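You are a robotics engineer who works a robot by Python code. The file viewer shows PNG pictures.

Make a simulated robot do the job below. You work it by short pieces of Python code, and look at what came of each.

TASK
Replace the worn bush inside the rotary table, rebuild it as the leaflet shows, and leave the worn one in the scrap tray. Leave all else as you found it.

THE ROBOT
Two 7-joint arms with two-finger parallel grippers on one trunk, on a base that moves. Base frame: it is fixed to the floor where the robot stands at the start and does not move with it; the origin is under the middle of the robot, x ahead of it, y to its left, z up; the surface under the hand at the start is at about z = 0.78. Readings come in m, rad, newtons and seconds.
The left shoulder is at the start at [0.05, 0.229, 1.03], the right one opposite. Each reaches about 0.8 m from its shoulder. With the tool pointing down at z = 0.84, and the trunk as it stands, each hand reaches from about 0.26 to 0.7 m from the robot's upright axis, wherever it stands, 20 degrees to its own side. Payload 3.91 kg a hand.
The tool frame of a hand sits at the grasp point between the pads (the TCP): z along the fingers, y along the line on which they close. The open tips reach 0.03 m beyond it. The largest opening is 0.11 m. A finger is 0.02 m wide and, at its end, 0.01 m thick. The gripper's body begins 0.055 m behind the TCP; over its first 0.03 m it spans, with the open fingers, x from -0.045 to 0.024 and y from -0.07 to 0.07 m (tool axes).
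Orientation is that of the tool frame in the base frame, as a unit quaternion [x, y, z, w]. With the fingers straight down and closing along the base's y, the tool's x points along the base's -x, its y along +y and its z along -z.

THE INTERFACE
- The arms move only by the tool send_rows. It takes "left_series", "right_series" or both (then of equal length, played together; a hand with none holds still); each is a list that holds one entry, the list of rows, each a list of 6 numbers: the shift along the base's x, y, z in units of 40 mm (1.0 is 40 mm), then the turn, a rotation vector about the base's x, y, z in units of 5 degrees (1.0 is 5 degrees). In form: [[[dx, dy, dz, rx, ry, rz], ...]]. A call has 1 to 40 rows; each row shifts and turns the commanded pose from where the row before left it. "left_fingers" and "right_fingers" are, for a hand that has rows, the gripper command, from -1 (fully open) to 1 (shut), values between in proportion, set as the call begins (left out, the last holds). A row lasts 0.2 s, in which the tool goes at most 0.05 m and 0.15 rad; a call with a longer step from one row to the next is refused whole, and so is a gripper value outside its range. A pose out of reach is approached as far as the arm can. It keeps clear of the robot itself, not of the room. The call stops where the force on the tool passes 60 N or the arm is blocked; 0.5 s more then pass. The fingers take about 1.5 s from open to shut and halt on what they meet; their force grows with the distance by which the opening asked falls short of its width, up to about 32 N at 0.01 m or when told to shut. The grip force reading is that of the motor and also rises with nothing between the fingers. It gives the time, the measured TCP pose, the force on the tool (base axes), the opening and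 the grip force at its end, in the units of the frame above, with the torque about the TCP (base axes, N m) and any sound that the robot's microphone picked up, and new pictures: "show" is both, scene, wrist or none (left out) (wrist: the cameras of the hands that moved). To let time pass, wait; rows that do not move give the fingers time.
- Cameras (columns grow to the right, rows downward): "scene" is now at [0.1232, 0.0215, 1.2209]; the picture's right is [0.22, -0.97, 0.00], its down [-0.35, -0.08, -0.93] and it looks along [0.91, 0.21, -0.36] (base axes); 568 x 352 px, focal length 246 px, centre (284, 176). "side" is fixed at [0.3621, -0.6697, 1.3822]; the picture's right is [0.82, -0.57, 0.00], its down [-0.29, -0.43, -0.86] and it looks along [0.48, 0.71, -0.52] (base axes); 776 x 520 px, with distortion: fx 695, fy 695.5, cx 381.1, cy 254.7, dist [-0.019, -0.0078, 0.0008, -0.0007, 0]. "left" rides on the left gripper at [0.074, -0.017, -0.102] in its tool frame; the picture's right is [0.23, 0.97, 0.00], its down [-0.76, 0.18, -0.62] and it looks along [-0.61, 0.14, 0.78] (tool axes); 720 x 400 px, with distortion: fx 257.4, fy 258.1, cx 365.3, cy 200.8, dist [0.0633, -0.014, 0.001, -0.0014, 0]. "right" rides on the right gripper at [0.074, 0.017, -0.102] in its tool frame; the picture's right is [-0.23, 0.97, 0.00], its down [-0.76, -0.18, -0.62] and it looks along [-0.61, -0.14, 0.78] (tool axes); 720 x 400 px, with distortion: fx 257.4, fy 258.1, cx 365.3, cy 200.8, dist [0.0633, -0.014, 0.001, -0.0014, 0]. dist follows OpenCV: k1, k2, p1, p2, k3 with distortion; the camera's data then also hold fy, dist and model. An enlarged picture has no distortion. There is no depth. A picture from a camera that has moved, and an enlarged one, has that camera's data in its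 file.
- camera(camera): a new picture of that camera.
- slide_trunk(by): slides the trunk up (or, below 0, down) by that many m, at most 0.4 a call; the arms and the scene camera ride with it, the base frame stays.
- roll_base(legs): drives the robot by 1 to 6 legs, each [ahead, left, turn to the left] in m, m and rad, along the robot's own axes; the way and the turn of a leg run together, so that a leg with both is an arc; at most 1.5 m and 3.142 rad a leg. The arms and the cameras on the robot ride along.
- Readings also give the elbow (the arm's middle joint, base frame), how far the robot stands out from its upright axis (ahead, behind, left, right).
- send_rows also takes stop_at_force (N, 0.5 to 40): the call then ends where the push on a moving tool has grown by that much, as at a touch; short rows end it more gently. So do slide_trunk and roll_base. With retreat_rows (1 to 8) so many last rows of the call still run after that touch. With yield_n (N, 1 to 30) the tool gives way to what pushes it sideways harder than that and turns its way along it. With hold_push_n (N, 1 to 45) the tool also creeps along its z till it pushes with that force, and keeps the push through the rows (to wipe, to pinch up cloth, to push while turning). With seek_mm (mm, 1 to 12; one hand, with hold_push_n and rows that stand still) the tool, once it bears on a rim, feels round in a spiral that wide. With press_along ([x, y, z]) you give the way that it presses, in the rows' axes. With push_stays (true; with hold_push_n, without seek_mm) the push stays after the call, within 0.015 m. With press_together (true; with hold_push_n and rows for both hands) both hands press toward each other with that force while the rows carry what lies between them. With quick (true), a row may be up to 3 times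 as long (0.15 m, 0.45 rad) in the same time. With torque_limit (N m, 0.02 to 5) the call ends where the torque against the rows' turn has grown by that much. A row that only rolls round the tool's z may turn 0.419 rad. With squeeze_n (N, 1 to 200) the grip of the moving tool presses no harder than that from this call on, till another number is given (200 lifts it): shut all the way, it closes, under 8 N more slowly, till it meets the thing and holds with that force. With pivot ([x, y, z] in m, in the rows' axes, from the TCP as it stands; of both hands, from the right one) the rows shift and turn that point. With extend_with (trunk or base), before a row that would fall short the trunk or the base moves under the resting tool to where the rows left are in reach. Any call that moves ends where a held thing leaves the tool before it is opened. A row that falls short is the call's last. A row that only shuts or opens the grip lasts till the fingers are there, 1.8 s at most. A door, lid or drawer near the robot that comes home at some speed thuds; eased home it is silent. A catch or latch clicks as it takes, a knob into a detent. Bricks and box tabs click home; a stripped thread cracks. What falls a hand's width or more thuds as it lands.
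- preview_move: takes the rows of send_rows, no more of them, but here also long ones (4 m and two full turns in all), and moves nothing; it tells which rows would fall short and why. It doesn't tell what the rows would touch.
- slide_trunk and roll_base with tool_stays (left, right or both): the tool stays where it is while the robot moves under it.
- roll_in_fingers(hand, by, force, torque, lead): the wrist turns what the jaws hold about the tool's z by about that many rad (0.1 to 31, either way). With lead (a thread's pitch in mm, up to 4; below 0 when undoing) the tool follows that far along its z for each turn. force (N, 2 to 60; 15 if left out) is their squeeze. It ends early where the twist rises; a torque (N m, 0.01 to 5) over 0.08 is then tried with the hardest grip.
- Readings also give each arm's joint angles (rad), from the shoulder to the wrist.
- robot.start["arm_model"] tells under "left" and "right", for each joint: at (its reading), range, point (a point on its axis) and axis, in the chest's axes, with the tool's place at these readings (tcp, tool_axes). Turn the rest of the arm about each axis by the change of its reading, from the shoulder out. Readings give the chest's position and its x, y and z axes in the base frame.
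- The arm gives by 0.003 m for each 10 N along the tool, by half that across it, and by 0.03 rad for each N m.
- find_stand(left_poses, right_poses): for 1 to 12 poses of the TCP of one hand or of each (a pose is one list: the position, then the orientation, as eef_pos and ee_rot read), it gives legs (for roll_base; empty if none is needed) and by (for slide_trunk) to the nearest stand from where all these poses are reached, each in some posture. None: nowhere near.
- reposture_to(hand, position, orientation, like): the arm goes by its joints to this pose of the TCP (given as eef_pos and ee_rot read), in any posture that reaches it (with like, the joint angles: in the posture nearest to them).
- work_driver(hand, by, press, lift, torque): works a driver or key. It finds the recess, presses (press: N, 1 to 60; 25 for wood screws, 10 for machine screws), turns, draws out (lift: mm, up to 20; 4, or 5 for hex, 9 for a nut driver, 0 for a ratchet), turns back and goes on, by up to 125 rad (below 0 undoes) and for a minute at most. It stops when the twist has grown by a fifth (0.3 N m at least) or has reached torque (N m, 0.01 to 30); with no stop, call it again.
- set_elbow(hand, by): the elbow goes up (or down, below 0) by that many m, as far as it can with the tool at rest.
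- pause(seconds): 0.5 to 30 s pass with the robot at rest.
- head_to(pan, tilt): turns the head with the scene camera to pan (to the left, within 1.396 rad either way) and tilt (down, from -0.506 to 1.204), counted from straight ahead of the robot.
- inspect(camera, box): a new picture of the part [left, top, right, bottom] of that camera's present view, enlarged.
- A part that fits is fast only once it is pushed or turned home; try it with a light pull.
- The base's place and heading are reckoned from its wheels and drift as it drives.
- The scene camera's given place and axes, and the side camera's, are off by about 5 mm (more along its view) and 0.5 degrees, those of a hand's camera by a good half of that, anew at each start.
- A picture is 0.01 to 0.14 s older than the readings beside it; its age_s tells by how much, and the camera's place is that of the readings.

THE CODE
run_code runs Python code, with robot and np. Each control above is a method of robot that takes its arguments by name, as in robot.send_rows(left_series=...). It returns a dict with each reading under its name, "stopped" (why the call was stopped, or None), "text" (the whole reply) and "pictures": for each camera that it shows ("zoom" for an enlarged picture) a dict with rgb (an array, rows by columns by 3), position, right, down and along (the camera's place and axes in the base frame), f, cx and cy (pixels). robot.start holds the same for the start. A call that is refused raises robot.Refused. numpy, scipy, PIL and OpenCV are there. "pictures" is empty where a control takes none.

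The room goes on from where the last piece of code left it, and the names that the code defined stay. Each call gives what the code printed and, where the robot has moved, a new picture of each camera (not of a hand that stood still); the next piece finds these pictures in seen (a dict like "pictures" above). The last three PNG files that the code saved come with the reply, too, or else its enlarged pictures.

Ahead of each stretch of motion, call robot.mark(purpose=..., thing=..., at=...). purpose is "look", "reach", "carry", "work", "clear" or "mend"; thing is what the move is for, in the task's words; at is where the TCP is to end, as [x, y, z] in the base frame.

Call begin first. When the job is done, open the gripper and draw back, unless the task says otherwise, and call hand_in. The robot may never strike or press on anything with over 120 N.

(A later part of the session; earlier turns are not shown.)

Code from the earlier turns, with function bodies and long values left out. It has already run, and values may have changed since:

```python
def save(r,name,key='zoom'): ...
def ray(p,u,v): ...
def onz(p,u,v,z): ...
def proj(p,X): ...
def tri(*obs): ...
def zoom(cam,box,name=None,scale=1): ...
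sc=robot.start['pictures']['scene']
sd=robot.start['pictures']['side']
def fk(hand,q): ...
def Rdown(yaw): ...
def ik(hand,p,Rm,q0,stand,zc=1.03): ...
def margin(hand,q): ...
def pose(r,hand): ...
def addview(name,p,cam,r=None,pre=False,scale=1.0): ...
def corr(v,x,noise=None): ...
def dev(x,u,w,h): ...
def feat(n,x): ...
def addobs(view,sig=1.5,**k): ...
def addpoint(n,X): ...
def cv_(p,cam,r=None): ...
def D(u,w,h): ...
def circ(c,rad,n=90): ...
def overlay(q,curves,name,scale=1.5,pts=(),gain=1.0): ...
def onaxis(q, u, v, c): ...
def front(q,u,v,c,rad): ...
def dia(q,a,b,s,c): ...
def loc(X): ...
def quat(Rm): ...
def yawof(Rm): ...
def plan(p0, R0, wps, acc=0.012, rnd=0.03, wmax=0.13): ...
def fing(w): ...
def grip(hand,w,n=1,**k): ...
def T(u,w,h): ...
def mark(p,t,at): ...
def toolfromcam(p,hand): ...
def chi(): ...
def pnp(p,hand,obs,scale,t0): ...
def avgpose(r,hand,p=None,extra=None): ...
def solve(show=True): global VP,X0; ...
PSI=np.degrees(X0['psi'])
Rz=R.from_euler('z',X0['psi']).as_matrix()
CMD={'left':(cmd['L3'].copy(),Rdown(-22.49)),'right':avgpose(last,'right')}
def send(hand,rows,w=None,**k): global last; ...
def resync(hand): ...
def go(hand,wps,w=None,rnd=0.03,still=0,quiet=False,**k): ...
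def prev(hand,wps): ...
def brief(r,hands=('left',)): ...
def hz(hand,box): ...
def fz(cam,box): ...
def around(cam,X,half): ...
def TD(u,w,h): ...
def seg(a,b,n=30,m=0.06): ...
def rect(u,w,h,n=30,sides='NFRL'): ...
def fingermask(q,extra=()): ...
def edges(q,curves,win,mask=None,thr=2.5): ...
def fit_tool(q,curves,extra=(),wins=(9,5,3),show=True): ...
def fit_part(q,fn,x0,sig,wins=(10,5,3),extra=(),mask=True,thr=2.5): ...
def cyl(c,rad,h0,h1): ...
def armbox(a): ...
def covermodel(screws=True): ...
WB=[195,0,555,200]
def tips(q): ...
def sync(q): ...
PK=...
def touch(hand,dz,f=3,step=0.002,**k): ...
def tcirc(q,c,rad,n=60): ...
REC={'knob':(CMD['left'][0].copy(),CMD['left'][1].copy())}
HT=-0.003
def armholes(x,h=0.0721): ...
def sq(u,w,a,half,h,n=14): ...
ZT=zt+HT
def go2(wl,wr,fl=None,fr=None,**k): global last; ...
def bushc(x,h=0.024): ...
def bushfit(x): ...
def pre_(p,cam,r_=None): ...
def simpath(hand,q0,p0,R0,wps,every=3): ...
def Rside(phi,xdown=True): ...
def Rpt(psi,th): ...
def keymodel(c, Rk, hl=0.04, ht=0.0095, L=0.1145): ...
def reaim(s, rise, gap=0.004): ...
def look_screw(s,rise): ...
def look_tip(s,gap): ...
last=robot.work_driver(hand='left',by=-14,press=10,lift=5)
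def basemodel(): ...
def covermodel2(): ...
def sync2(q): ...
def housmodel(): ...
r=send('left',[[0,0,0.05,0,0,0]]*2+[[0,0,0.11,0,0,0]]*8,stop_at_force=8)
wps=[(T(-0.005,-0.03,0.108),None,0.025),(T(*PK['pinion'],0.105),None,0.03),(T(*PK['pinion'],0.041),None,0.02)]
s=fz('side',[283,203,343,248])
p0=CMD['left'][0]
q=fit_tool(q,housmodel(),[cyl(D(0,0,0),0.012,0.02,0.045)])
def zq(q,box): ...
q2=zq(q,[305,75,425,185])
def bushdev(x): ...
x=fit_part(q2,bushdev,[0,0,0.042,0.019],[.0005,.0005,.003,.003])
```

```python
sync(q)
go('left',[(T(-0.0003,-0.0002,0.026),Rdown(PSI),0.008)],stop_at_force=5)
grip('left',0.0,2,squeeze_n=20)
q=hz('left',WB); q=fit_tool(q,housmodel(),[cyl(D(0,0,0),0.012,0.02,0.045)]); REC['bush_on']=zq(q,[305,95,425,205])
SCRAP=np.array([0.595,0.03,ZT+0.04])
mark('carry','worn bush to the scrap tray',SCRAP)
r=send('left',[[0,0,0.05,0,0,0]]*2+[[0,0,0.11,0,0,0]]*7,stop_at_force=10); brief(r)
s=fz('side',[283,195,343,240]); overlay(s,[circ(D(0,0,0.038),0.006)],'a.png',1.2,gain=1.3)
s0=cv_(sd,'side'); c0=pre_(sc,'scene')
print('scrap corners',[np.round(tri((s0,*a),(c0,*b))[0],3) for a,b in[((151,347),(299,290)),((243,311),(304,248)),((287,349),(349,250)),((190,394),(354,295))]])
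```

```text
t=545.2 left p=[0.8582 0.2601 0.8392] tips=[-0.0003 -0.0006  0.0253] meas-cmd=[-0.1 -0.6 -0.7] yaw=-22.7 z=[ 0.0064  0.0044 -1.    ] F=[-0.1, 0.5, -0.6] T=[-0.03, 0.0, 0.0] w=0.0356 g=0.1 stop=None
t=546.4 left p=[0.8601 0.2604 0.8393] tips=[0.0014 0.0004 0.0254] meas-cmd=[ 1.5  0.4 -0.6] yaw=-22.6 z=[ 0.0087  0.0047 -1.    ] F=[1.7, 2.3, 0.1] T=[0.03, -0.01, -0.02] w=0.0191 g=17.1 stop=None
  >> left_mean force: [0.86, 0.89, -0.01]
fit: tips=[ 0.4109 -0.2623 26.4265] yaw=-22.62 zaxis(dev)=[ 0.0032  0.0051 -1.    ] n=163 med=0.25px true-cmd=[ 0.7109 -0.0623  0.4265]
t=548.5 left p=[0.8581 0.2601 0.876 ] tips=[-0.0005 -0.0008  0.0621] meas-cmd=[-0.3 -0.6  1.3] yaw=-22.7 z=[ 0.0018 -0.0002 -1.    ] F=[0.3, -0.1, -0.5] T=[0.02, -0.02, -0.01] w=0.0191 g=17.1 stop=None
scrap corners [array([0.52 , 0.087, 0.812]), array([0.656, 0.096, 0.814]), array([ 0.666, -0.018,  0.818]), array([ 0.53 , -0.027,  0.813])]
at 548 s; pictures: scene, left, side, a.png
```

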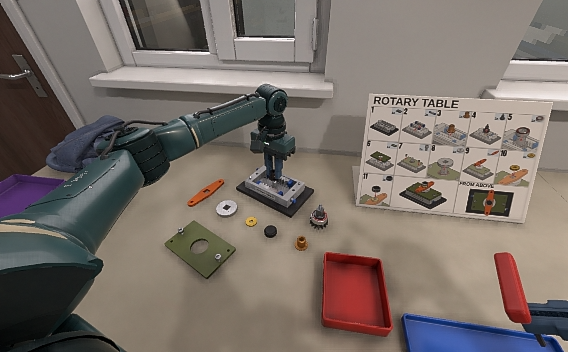

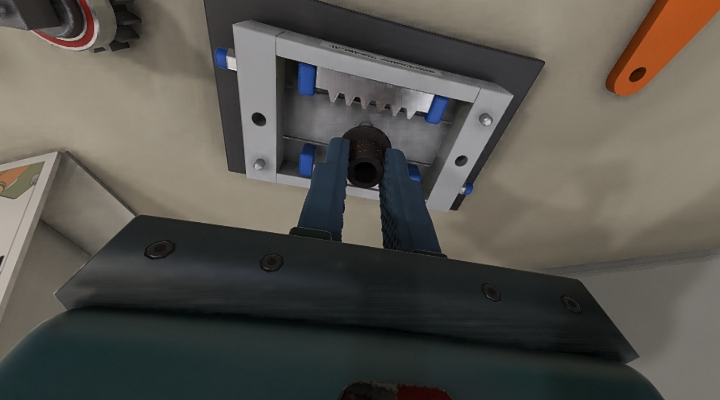

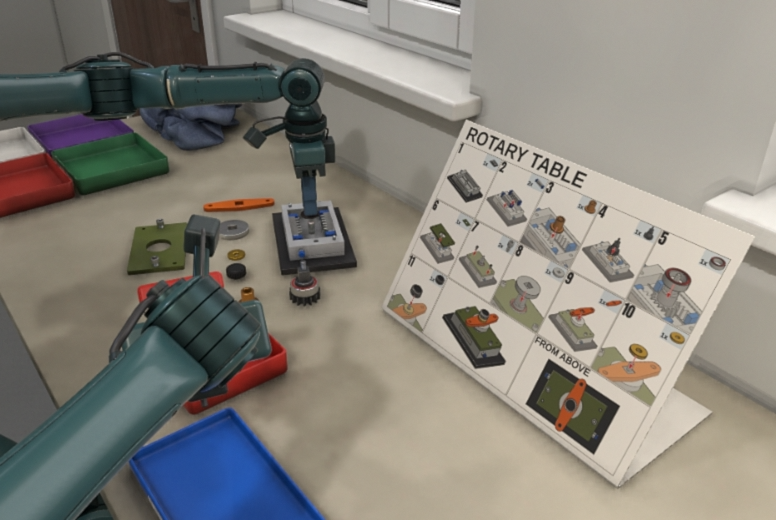

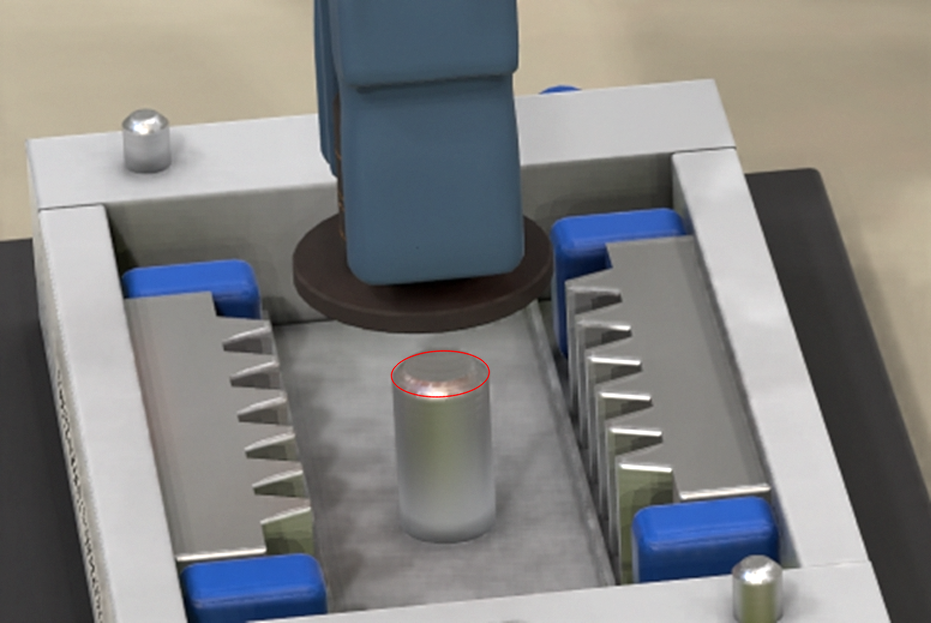

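```python
e=np.array([0.605,0.038,ZT+0.03+0.0095+0.003])
wps=[(T(0,0,0.10),None,0.025),(np.array([e[0],e[1],T(0,0,0.10)[2]]),Rdown(PSI),0.04),(e+[0,0,0.008],None,0.025)]
prev('left',wps)
go('left',wps)
if not last['stopped']: touch('left',0.015,2.5,0.0015)
print(last['left_joint angles'],last['left_elbow'])
overlay(around('scene',e-[0,0,0.03],50),[],'a.png',1.2)
```

```text
15 every row is in reach
t=552.0 left p=[0.6045 0.0374 0.8321] tips=[-0.1494 -0.3036  0.0182] meas-cmd=[-0.2 -0.8  0.7] yaw=-22.6 z=[ 0.0022  0.0021 -1.    ] F=[0.3, -0.9, 0.4] T=[0.01, 0.03, 0.0] w=0.0191 g=17.1 stop=None
t=553.8 left p=[0.6044 0.0374 0.8244] tips=[-0.1496 -0.3037  0.0104] meas-cmd=[0. 0. 0.] yaw=-22.6 z=[ 0.002   0.0013 -1.    ] F=[0.6, 0.2, -0.3] T=[0.03, 0.02, 0.02] w=0.0191 g=16.8 stop=stopped in row 6 (left hand): the force on the tool changed by as much as was asked; the commanded pose now lies on the row's line, as far along as the tool got
  >> stopped in row 6 (left hand): the force on the tool changed by as much as was asked; the commanded pose now lies on the row's line, as far along as the tool got
[1.225, 0.372, -1.504, 1.824, 1.243, -1.593, 1.276] [0.613, 0.3359, 1.0141]
at 554 s; pictures: scene, left, side, a.png
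```

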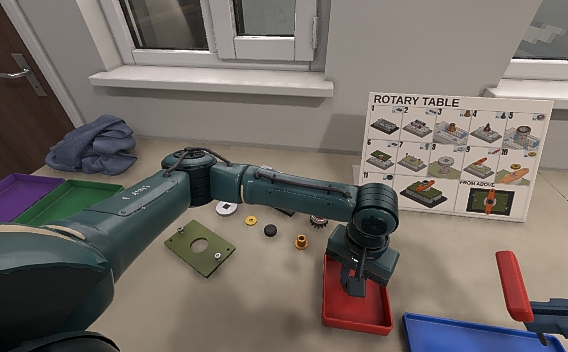

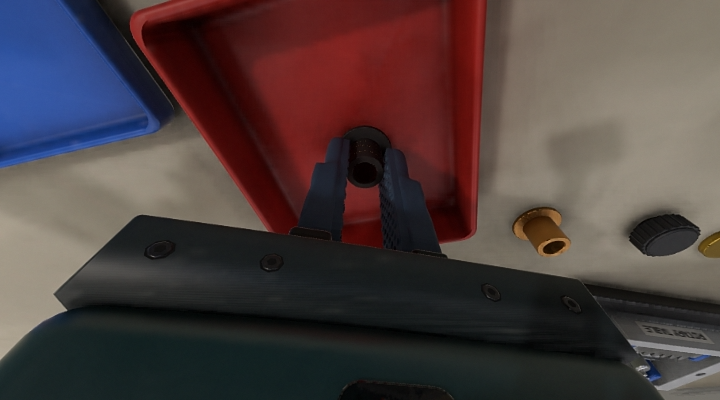

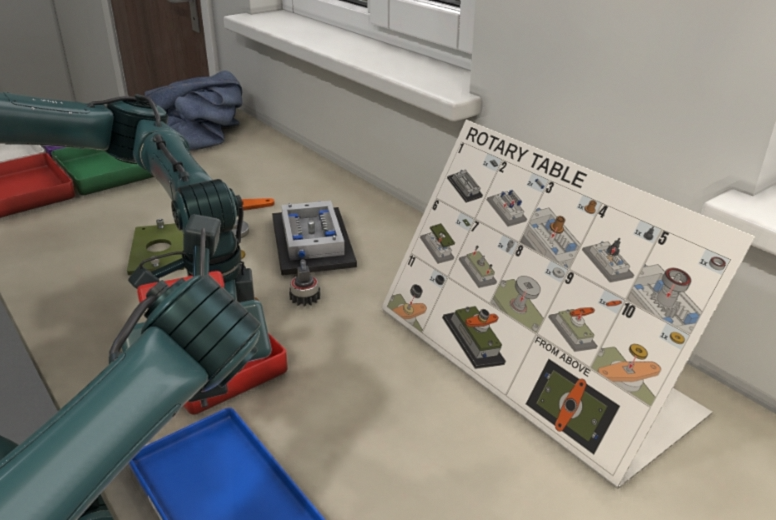

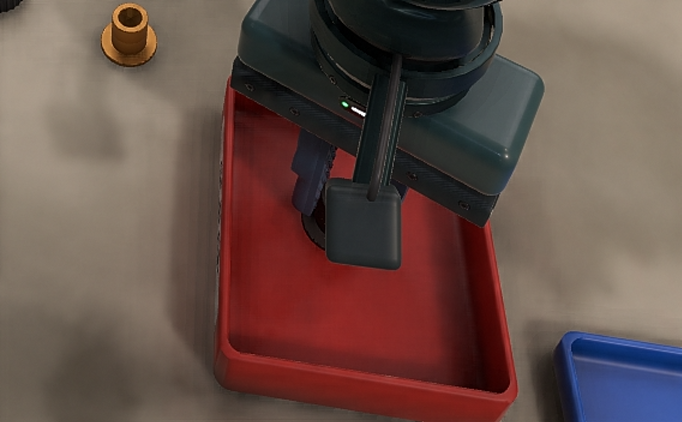

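```python
mark('clear','worn bush',CMD['left'][0]+[0,0,0.06])
grip('left',0.036)
p0=CMD['left'][0]; nb=loc(REC['new'])
mark('reach','new bush',T(nb[0],nb[1],HT+0.0095))
go('left',[(p0+[0,0,0.055],None,0.025),(T(nb[0],nb[1],0.065),Rdown(PSI),0.03),(T(nb[0],nb[1],0.03),None,0.015)],rnd=0.02)
q=hz('left',[305,95,425,205])
def bushtab(x): return [circ(D(x[0],x[1],HT+0.0247),0.0096,50),circ(D(x[0],x[1],HT+0.002),0.0158,60)]
x=fit_part(q,bushtab,[nb[0],nb[1]],[.002,.002],wins=(14,7,3)); print(x*1e3,q['pf'],tips(q)*1e3)
overlay(q,bushtab(x),'a.png',1.4,gain=1.2)
```

```text
t=554.3 left p=[0.6044 0.0374 0.8244] tips=[-0.1496 -0.3037  0.0104] meas-cmd=[-0. -0. -0.] yaw=-22.6 z=[ 0.0019  0.0013 -1.    ] F=[-0.3, 1.1, 0.6] T=[0.02, 0.02, -0.01] w=0.0361 g=0.0 stop=None
  >> left_mean force: [-0.37, -0.13, 0.0]
t=556.9 left p=[0.6874 0.153  0.8445] tips=[-0.1172 -0.1651  0.0306] meas-cmd=[-0.5  0.3  0.6] yaw=-22.7 z=[ 0.0021  0.0024 -1.    ] F=[1.1, -0.4, -1.8] T=[0.01, 0.04, 0.03] w=0.0361 g=0.0 stop=None
[-116.516 -165.865] (92, 0.64) [-116.9873 -165.1946   30.4179]
at 557 s; pictures: scene, left, side, a.png
```

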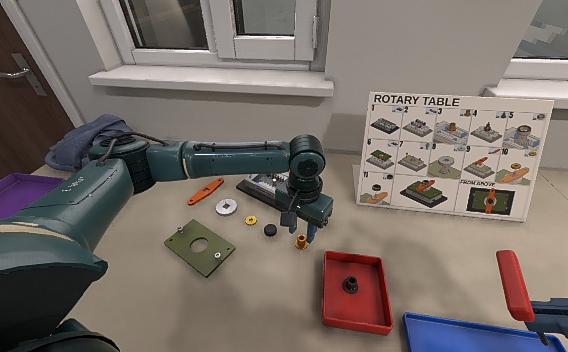

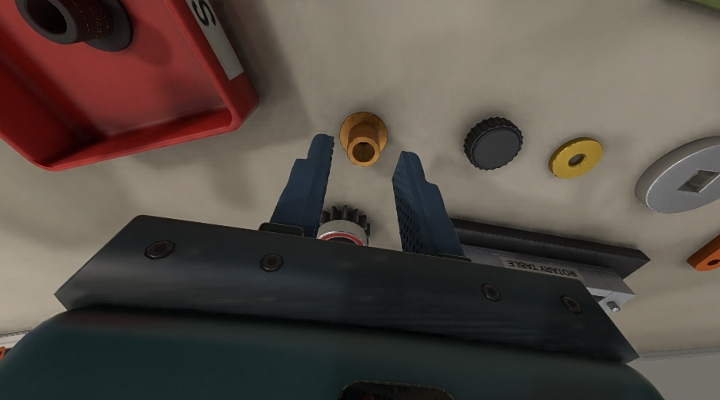

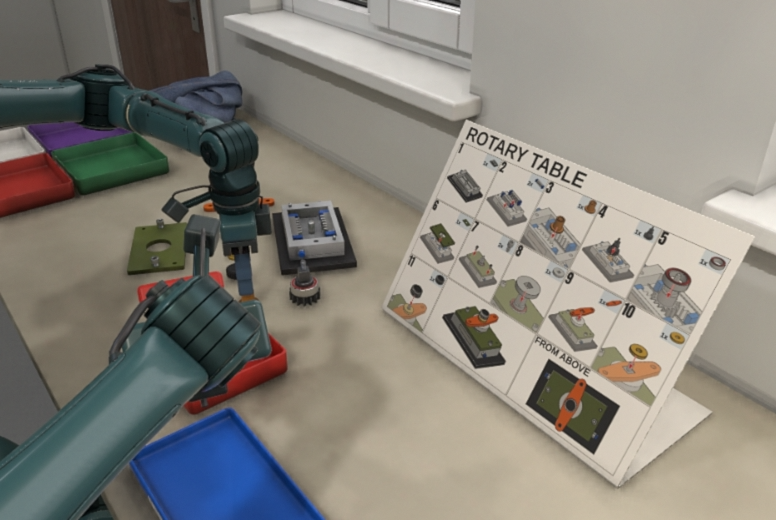

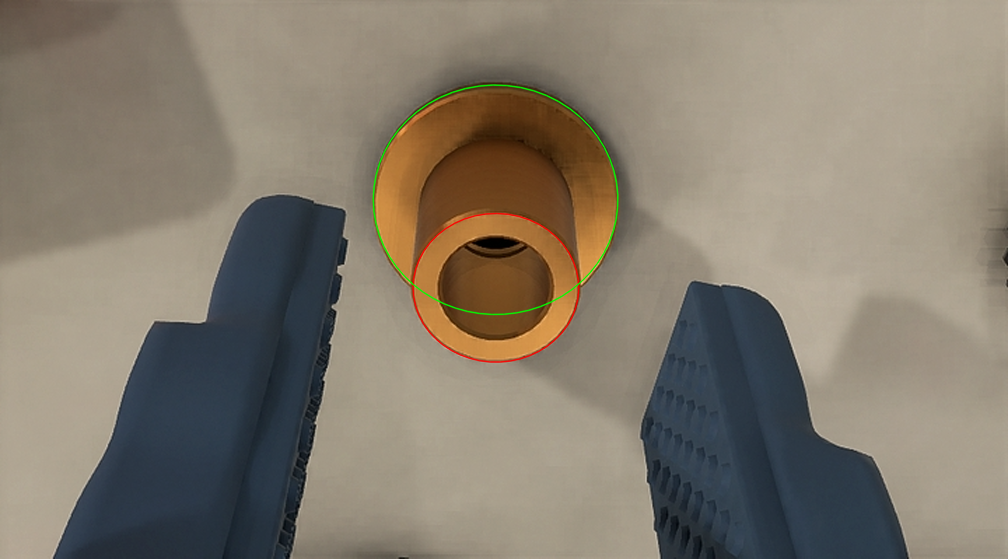

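```python
sync(q)
go('left',[(T(x[0],x[1],HT+0.0098),None,0.01)])
grip('left',0.0,2,squeeze_n=20)
if abs(last['left_width']-0.019)<0.001:
    p0=CMD['left'][0]
    mark('carry','new bush onto the pin',T(0,0,0.0263))
    go('left',[(p0+[0,0,0.075],None,0.025),(T(0,0,0.082),Rdown(PSI),0.03),(T(0,0,0.054),None,0.012)],rnd=0.02)
    q=hz('left',WB); q=fit_tool(q,housmodel())
    q2=zq(q,[305,95,425,205])
    def bushtool(x): return [tcirc(q2,[x[0],x[1],x[2]],0.0096),tcirc(q2,[x[0],x[1],x[2]+0.0227],0.0158)]
    x=fit_part(q2,bushtool,[0,0,0.0151],[.002,.001,.0006]); print('bush in tool',x*1e3,q2['pf'])
    overlay(q2,bushtool(x)+[circ(D(0,0,0.017),0.006)],'a.png',1.4,gain=1.2)
    tp,tR=q['tool']; bb=tp+tR@[x[0],x[1],x[2]+0.0247]; print('bush bottom',loc(bb)*1e3)
    s1=fz('side',[290,200,335,234]); overlay(s1,[circ(bb,0.0158),circ(D(0,0,0.038),0.006)],'b.png',1.2,gain=1.3)
    s2=around('scene',D(0,0,0.04),14); overlay(s2,[circ(bb,0.0158),circ(D(0,0,0.038),0.006)],'c.png',1.6,gain=1.2)
```

```text
t=558.0 left p=[0.6879 0.1514 0.8213] tips=[-0.1161 -0.1664  0.0074] meas-cmd=[ 0.4 -0.6  0.6] yaw=-22.6 z=[ 0.0018  0.0022 -1.    ] F=[0.2, 0.1, 0.0] T=[0.0, 0.02, 0.0] w=0.0361 g=0.0 stop=None
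t=559.1 left p=[0.6879 0.1514 0.8212] tips=[-0.1161 -0.1664  0.0073] meas-cmd=[ 0.4 -0.6  0.5] yaw=-22.6 z=[ 0.0019  0.0023 -1.    ] F=[0.2, -0.7, -0.2] T=[0.01, 0.02, 0.03] w=0.0193 g=17.5 stop=None
  >> left_mean force: [-0.14, 0.07, 0.18]
t=562.4 left p=[0.8599 0.2604 0.8673] tips=[0.0011 0.0003 0.0534] meas-cmd=[ 1.1  0.2 -0.6] yaw=-22.6 z=[ 0.0023  0.0026 -1.    ] F=[-0.1, 0.9, -0.2] T=[-0.05, -0.01, -0.01] w=0.0193 g=18.3 stop=None
fit: tips=[ 0.3769 -0.0184 54.188 ] yaw=-22.65 zaxis(dev)=[-0.0008  0.0012 -1.    ] n=210 med=0.24px true-cmd=[ 0.3769 -0.0184  0.188 ]
bush in tool [ 1.0847 -0.413  14.9075] (42, 0.25)
bush bottom [-0.7164 -0.4178 44.5809]
at 562 s; pictures: scene, left, side, a.png, b.png, c.png
```

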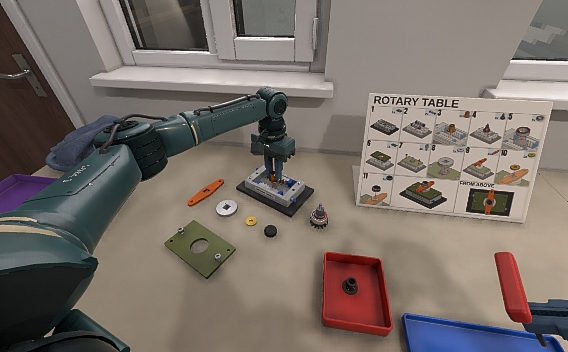

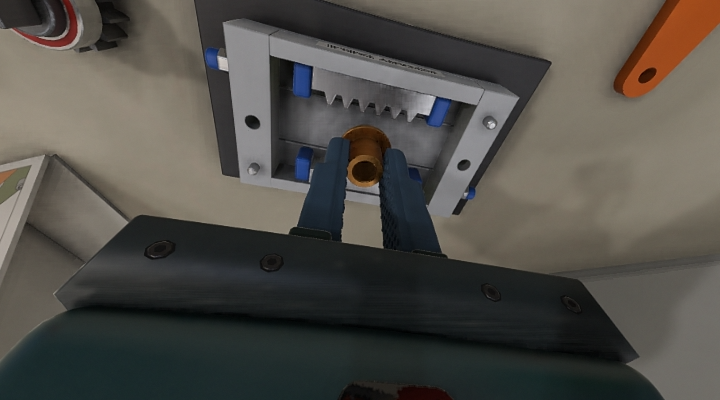

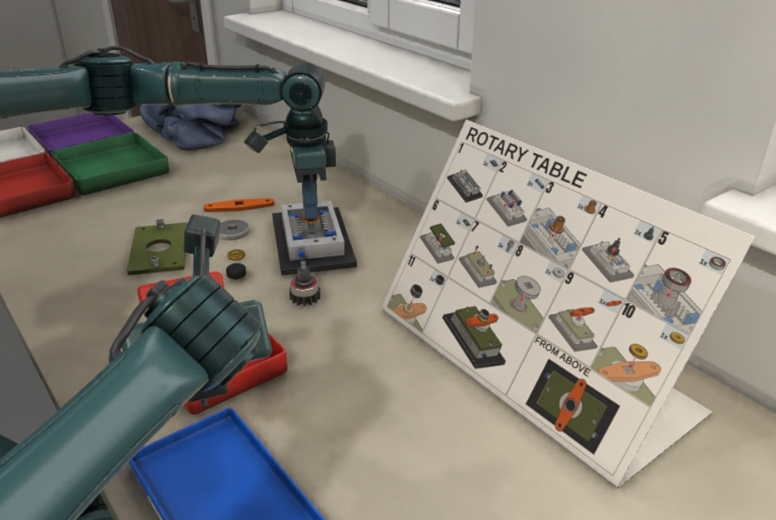

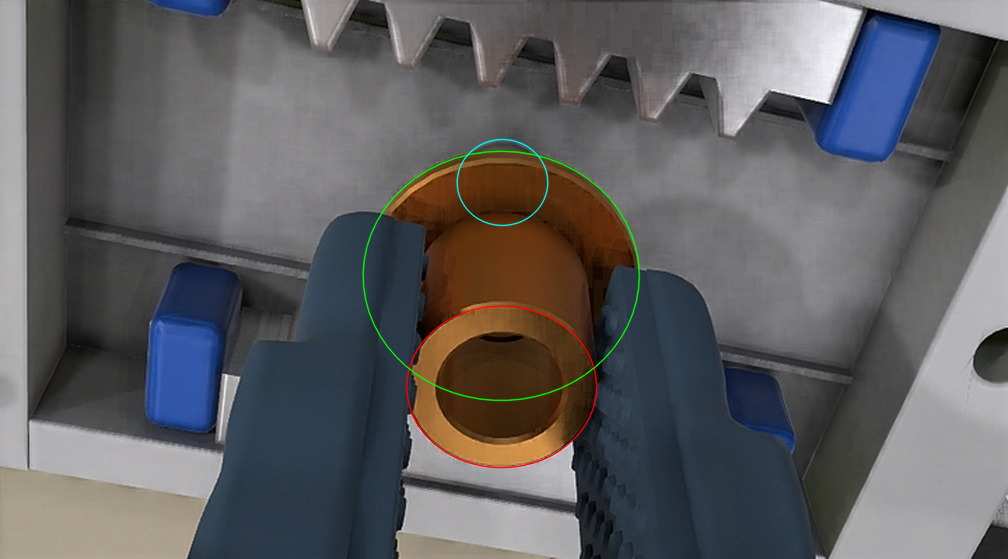

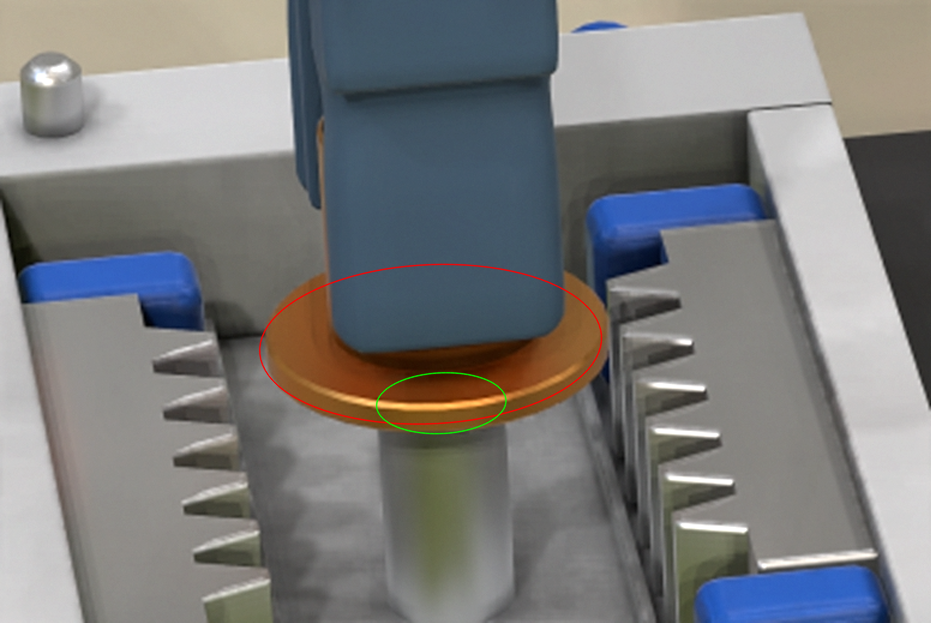

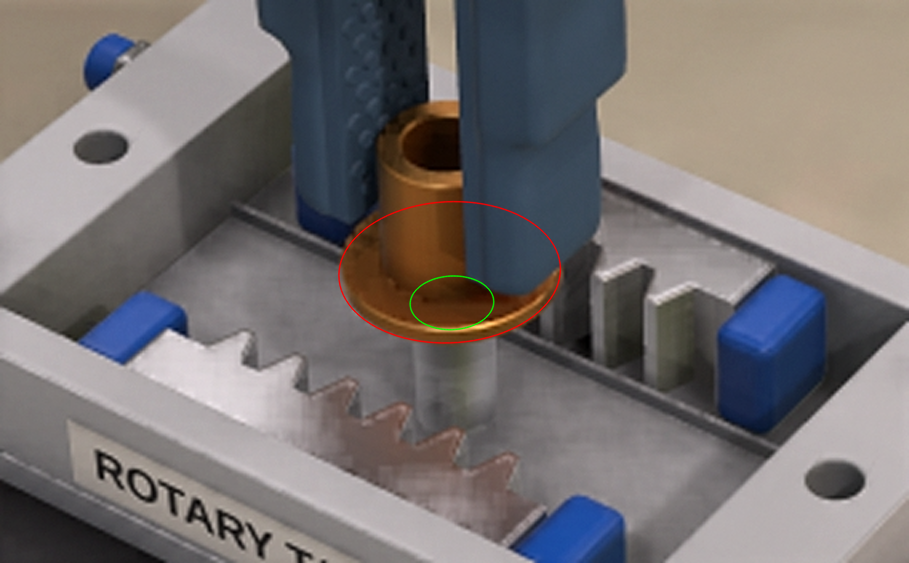

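```python
def slide(hand,du,dw,dz,f=5,step=0.0015,first=0.002):
    # shift sideways in the first row, then go down by dz, stopping at a touch
    d=Rz@np.array([du,dw,-first]); n=int(np.ceil((dz-first)/step))
    r=send(hand,[np.r_[d/0.04,0,0,0]]+[[0,0,-(dz-first)/n/0.04,0,0,0]]*n,stop_at_force=f); brief(r,(hand,)); return r
sync(q)
slide('left',0.0003,0.0002,0.031,f=6,step=0.002)
q=hz('left',WB); q=fit_tool(q,housmodel())
s1=fz('side',[290,205,335,239]); overlay(s1,[circ(D(0,0,0.0165),0.0158)],'b.png',1.2,gain=1.3)
overlay(zq(q,[305,95,425,205]),[],'a.png',1.4,gain=1.2)
```

```text
t=566.2 left p=[0.8601 0.2608 0.8408] tips=[0.0011 0.0006 0.0269] meas-cmd=[0. 0. 0.] yaw=-22.7 z=[ 0.0015  0.0023 -1.    ] F=[-1.2, -0.1, 0.1] T=[-0.02, 0.0, 0.0] w=0.0193 g=17.8 stop=stopped in row 16 (left hand): the force on the tool changed by as much as was asked; the commanded pose now lies on the row's line, as far along as the tool got
  >> stopped in row 16 (left hand): the force on the tool changed by as much as was asked; the commanded pose now lies on the row's line, as far along as the tool got
fit: tips=[ 0.5997 -0.0989 28.0104] yaw=-22.65 zaxis(dev)=[-0.0021  0.0005 -1.    ] n=169 med=0.25px true-cmd=[-0.5034 -0.713   1.1223]
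at 566 s; pictures: scene, left, side, b.png, a.png
```

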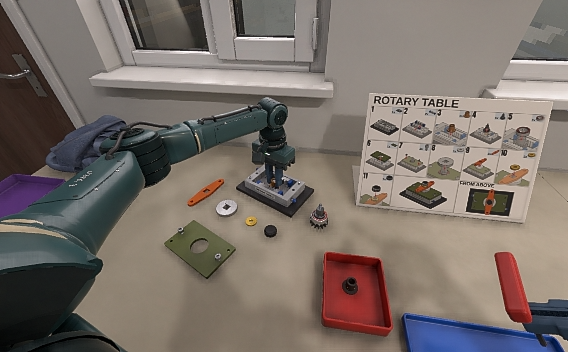

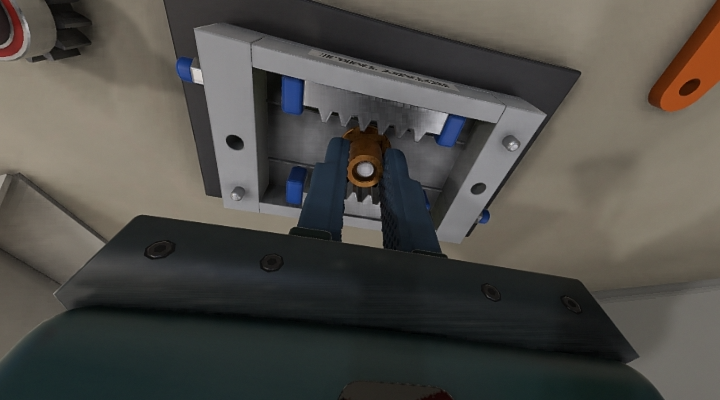

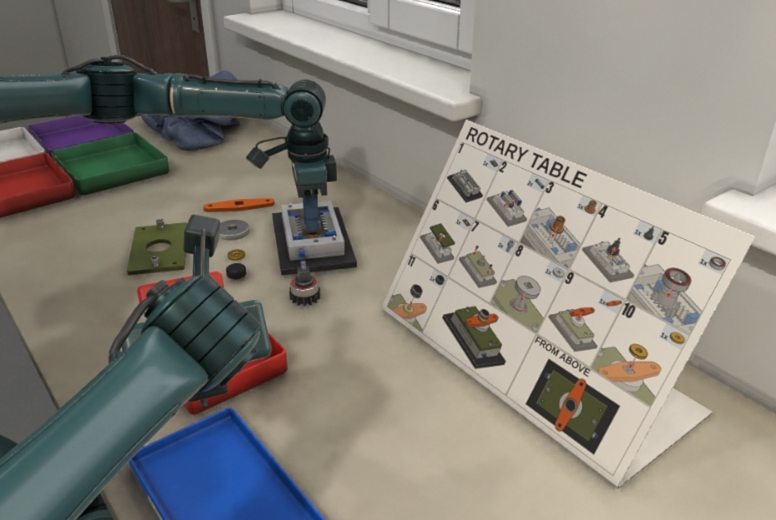

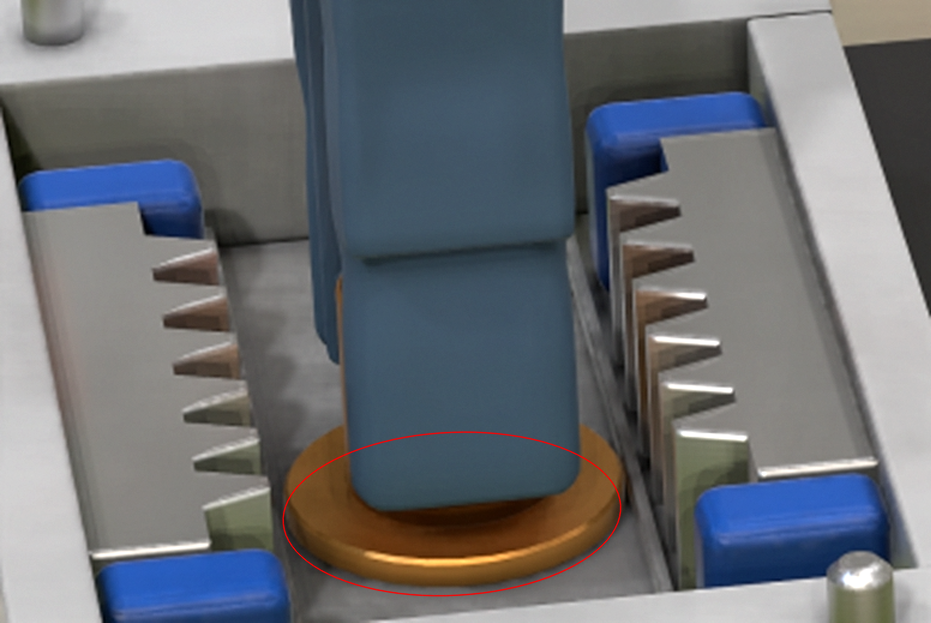

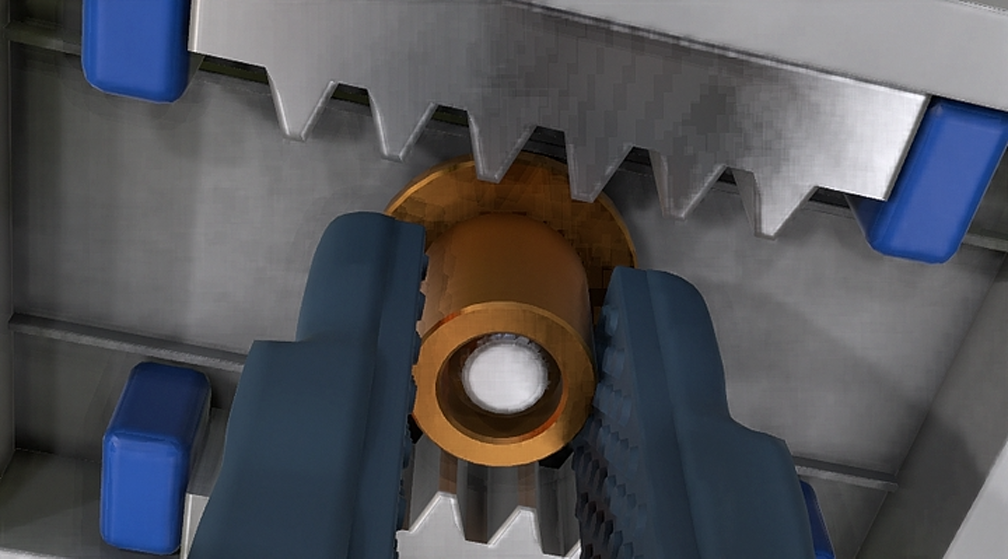

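```python
mark('work','press the new bush home',T(0,0,0.026))
send('left',[[0,0,-0.045,0,0,0],[0,0,-0.035,0,0,0],np.zeros(6),np.zeros(6)]); brief(last)
q=hz('left',WB); q=fit_tool(q,housmodel()); sync(q)
s1=fz('side',[290,205,335,239]); overlay(s1,[circ(D(0,0,0.0165),0.0158)],'b.png',1.2,gain=1.3)
```

```text
t=567.1 left p=[0.86   0.2608 0.8408] tips=[0.0011 0.0006 0.0269] meas-cmd=[-0.1 -0.   3.2] yaw=-22.7 z=[ 0.0029  0.0003 -1.    ] F=[0.9, 0.4, 4.6] T=[0.03, 0.08, 0.02] w=0.0193 g=17.9 stop=None
  >> left_mean force: [-0.09, -0.64, 5.5]
fit: tips=[ 0.5818 -0.0684 28.0189] yaw=-22.65 zaxis(dev)=[-0.0003 -0.0006 -1.    ] n=169 med=0.24px true-cmd=[-0.5213 -0.6825  4.3308]
at 567 s; pictures: scene, side, b.png
```

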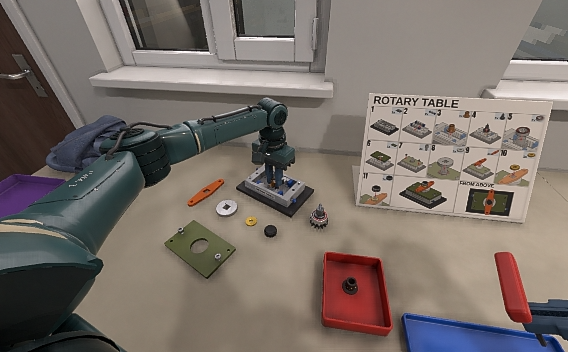

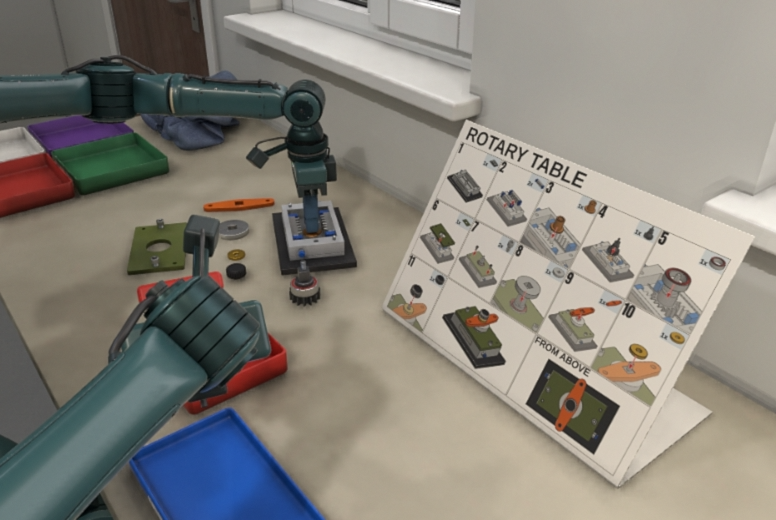

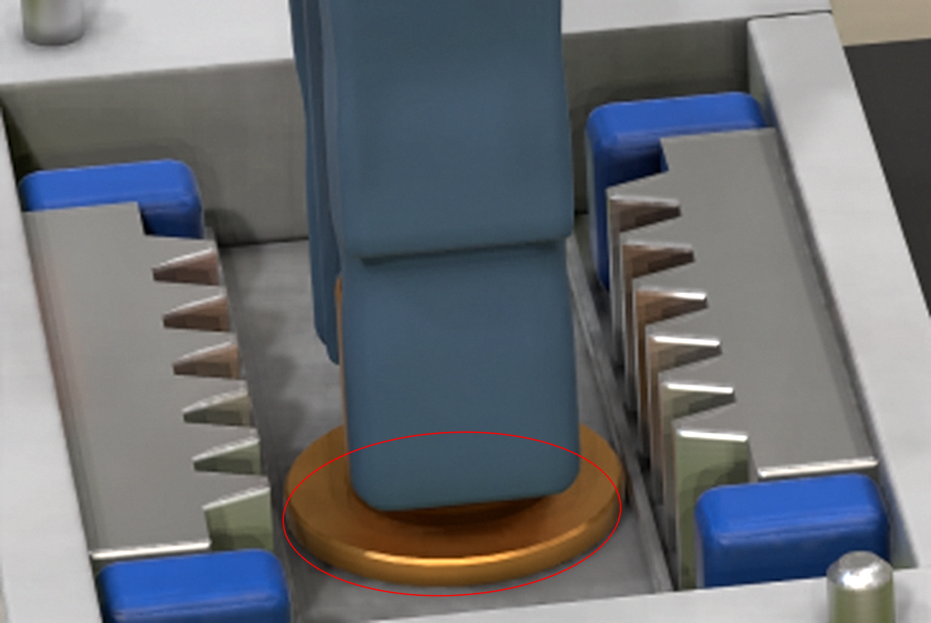

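```python
CMD['left']=(CMD['left'][0]-[0,0,0.0032],CMD['left'][1])
mark('clear','new bush',T(0,0,0.09))
send('left',[[0,0,0.08,0,0,0],np.zeros(6)],w=0.036)
p0=CMD['left'][0]; pp=REC['pinion'][0]
mark('reach','pinion',pp)
go('left',[(p0+[0,0,0.062],None,0.02),(pp+[0,0,0.06],REC['pinion'][1],0.03),(pp+[0,0,0.025],None,0.015)],rnd=0.02)
overlay(around('scene',D(0,0,0.03),14),[circ(D(0,0,0.0178),0.0158),circ(D(0,0,0.0425),0.0096)],'b.png',1.6,gain=1.2)
q=hz('left',[305,75,425,185]); pl=loc(pp)
def brg(x,h): return [circ(D(x[0],x[1],h),0.0208,60)]
def pinfit(x): return sq(x[0],x[1],x[2],0.0078,HT+0.0708-0.0208)[0:1]+sq(x[0],x[1],x[2],0.0078,HT+0.0708-0.0208)[1:3]+[circ(D(x[0],x[1],HT+0.0862-0.0208),0.003,30)]
overlay(q,pinfit([pl[0]-0.001,pl[1],np.radians(3.2)]),'a.png',1.6,gain=1.5); print(tips(q)*1e3,pl*1e3)
```

```text
t=570.5 left p=[0.7679 0.12   0.8692] tips=[-0.0303 -0.1648  0.0552] meas-cmd=[-1.3 -0.  -1.4] yaw=-19.3 z=[-0.0042  0.0014 -1.    ] F=[0.1, 0.7, 0.2] T=[0.02, 0.02, -0.01] w=0.0359 g=0.1 stop=None
[ -29.8334 -164.7818   55.7114] [ -28.8177 -164.7418   61.6361]
at 570 s; pictures: scene, left, side, b.png, a.png
```

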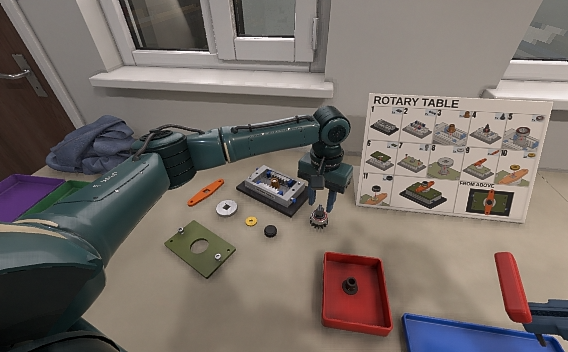

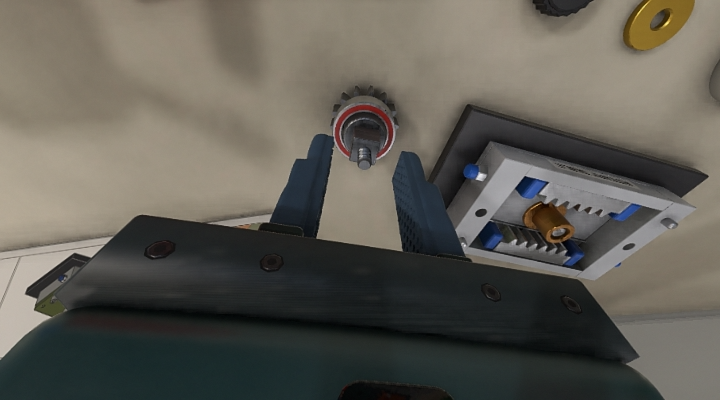

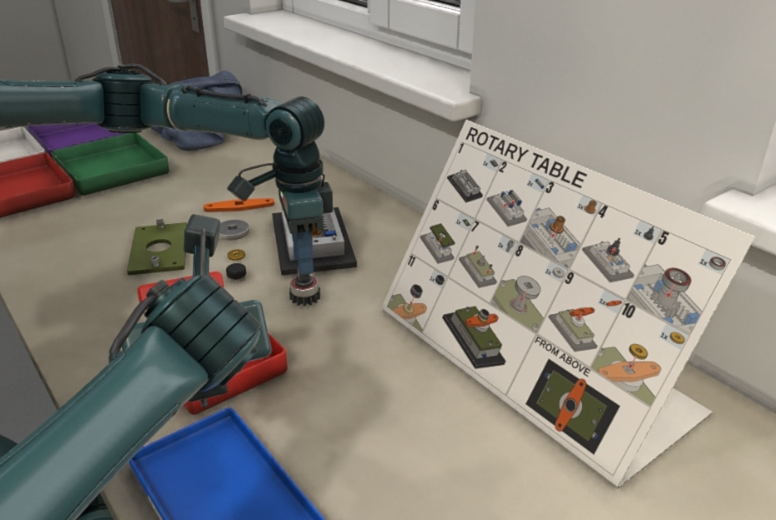

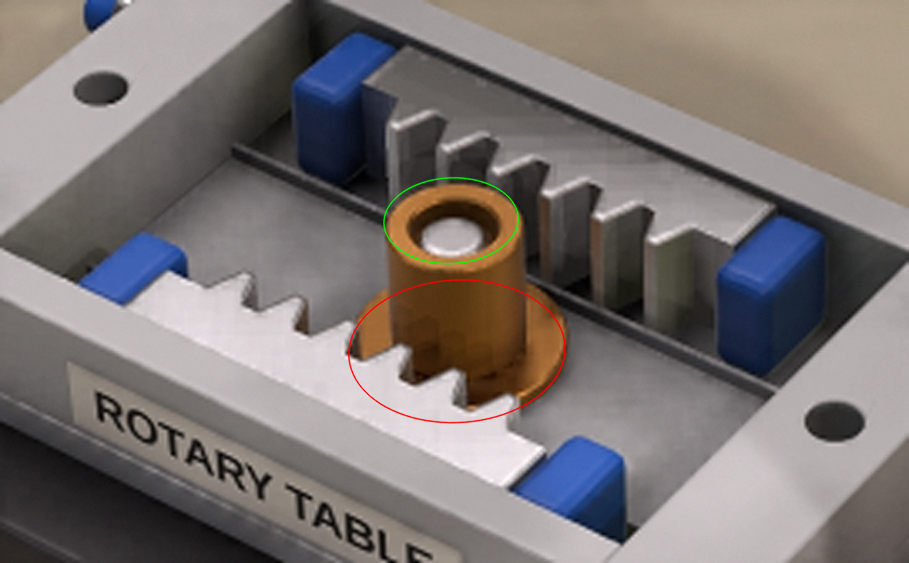

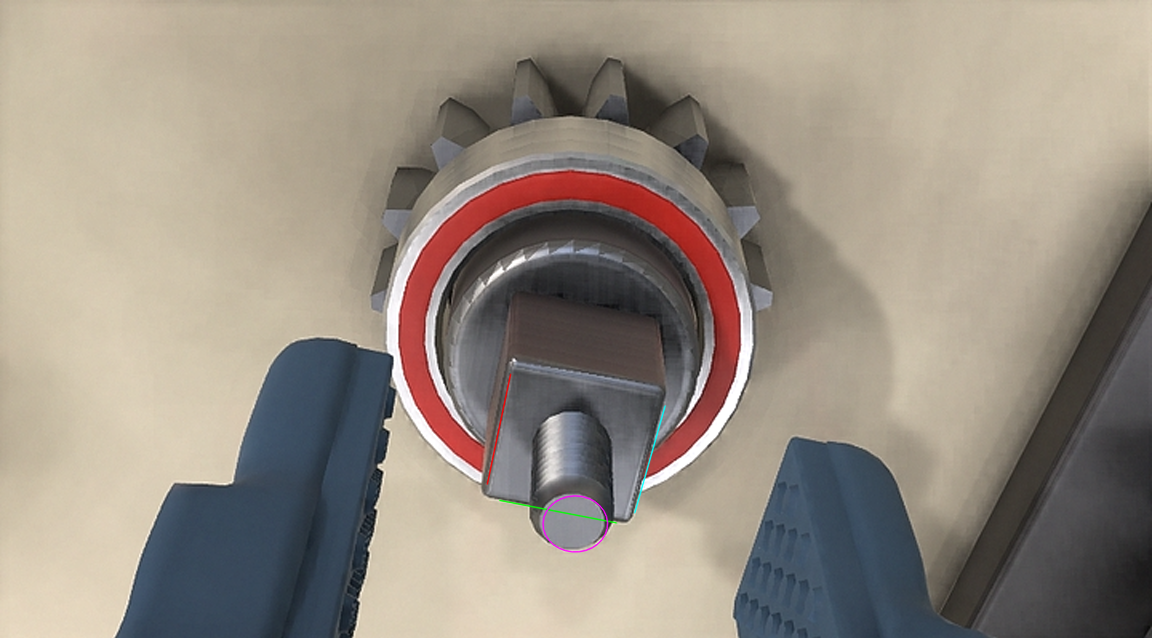

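```python
sync(q)
go('left',[(T(-0.0297,-0.1650,0.0324),None,0.01)])
grip('left',0.0,2,squeeze_n=200)
if abs(last['left_width']-0.0156)<0.001:
    p0=CMD['left'][0]
    mark('carry','pinion onto the new bush',T(0,0,0.056))
    go('left',[(p0+[0,0,0.075],None,0.022),(T(0,0,0.106),Rdown(PSI+3.3),0.028),(T(0,0,0.083),None,0.012)],rnd=0.02)
    q=hz('left',WB); q=fit_tool(q,housmodel())
    q2=zq(q,[305,75,425,205]); overlay(q2,[],'a.png',1.6,gain=1.4)
    # the pinion's place in the fingers, now against when it was lifted
    def pintool(qq): 
        f=lambda x:[tcirc(qq,[x[0],x[1],x[2]],0.003,40)]
        return f
    for nm,qq in(('then',REC['pin_on']),('now',q)):
        x=fit_part(qq,lambda x:[tcirc(qq,[x[0],x[1],-0.0003],0.003,40)],[0.001,0],[.002,.002],mask=False,wins=(6,3)); print(nm,x*1e3,qq['pf'])
    s1=fz('side',[283,192,343,237]); overlay(s1,[circ(D(0,0,0.042),0.0096),circ(D(0,0,0.048),0.024)],'b.png',1.3,gain=1.4)
    s2=around('scene',D(0,0,0.045),16); overlay(s2,[circ(D(0,0,0.042),0.0096),circ(D(0,0,0.048),0.024)],'c.png',1.8,gain=1.3)
```

```text
t=571.4 left p=[0.7698 0.1187 0.8455] tips=[-0.028  -0.1653  0.0315] meas-cmd=[ 1.8 -0.3 -0.9] yaw=-19.3 z=[-0.0036  0.0023 -1.    ] F=[0.7, 0.0, -0.6] T=[0.06, 0.01, 0.01] w=0.0359 g=0.1 stop=None
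t=572.4 left p=[0.7697 0.1189 0.8454] tips=[-0.0283 -0.1651  0.0314] meas-cmd=[ 1.6 -0.1 -1. ] yaw=-19.3 z=[-0.0045  0.0027 -1.    ] F=[0.4, -0.4, 0.3] T=[0.01, 0.01, 0.04] w=0.0155 g=31.4 stop=None
  >> left_mean force: [-0.29, -0.19, -0.07]
t=575.4 left p=[0.8602 0.2617 0.8961] tips=[0.0009 0.0016 0.0821] meas-cmd=[ 0.8  1.5 -0.9] yaw=-18.9 z=[ 0.0025  0.002  -1.    ] F=[0.5, 0.6, -2.9] T=[0.01, 0.02, -0.07] w=0.0155 g=32.1 stop=None
fit: tips=[ 0.6517  0.8182 83.1762] yaw=-18.94 zaxis(dev)=[ 0.0004  0.0003 -1.    ] n=222 med=0.01px true-cmd=[0.6517 0.8182 0.1762]
then [ 1.3945 -0.1003] (39, 0.04)
now [1.1738 0.0612] (40, 0.04)
at 575 s; pictures: scene, left, side, a.png, b.png, c.png
```

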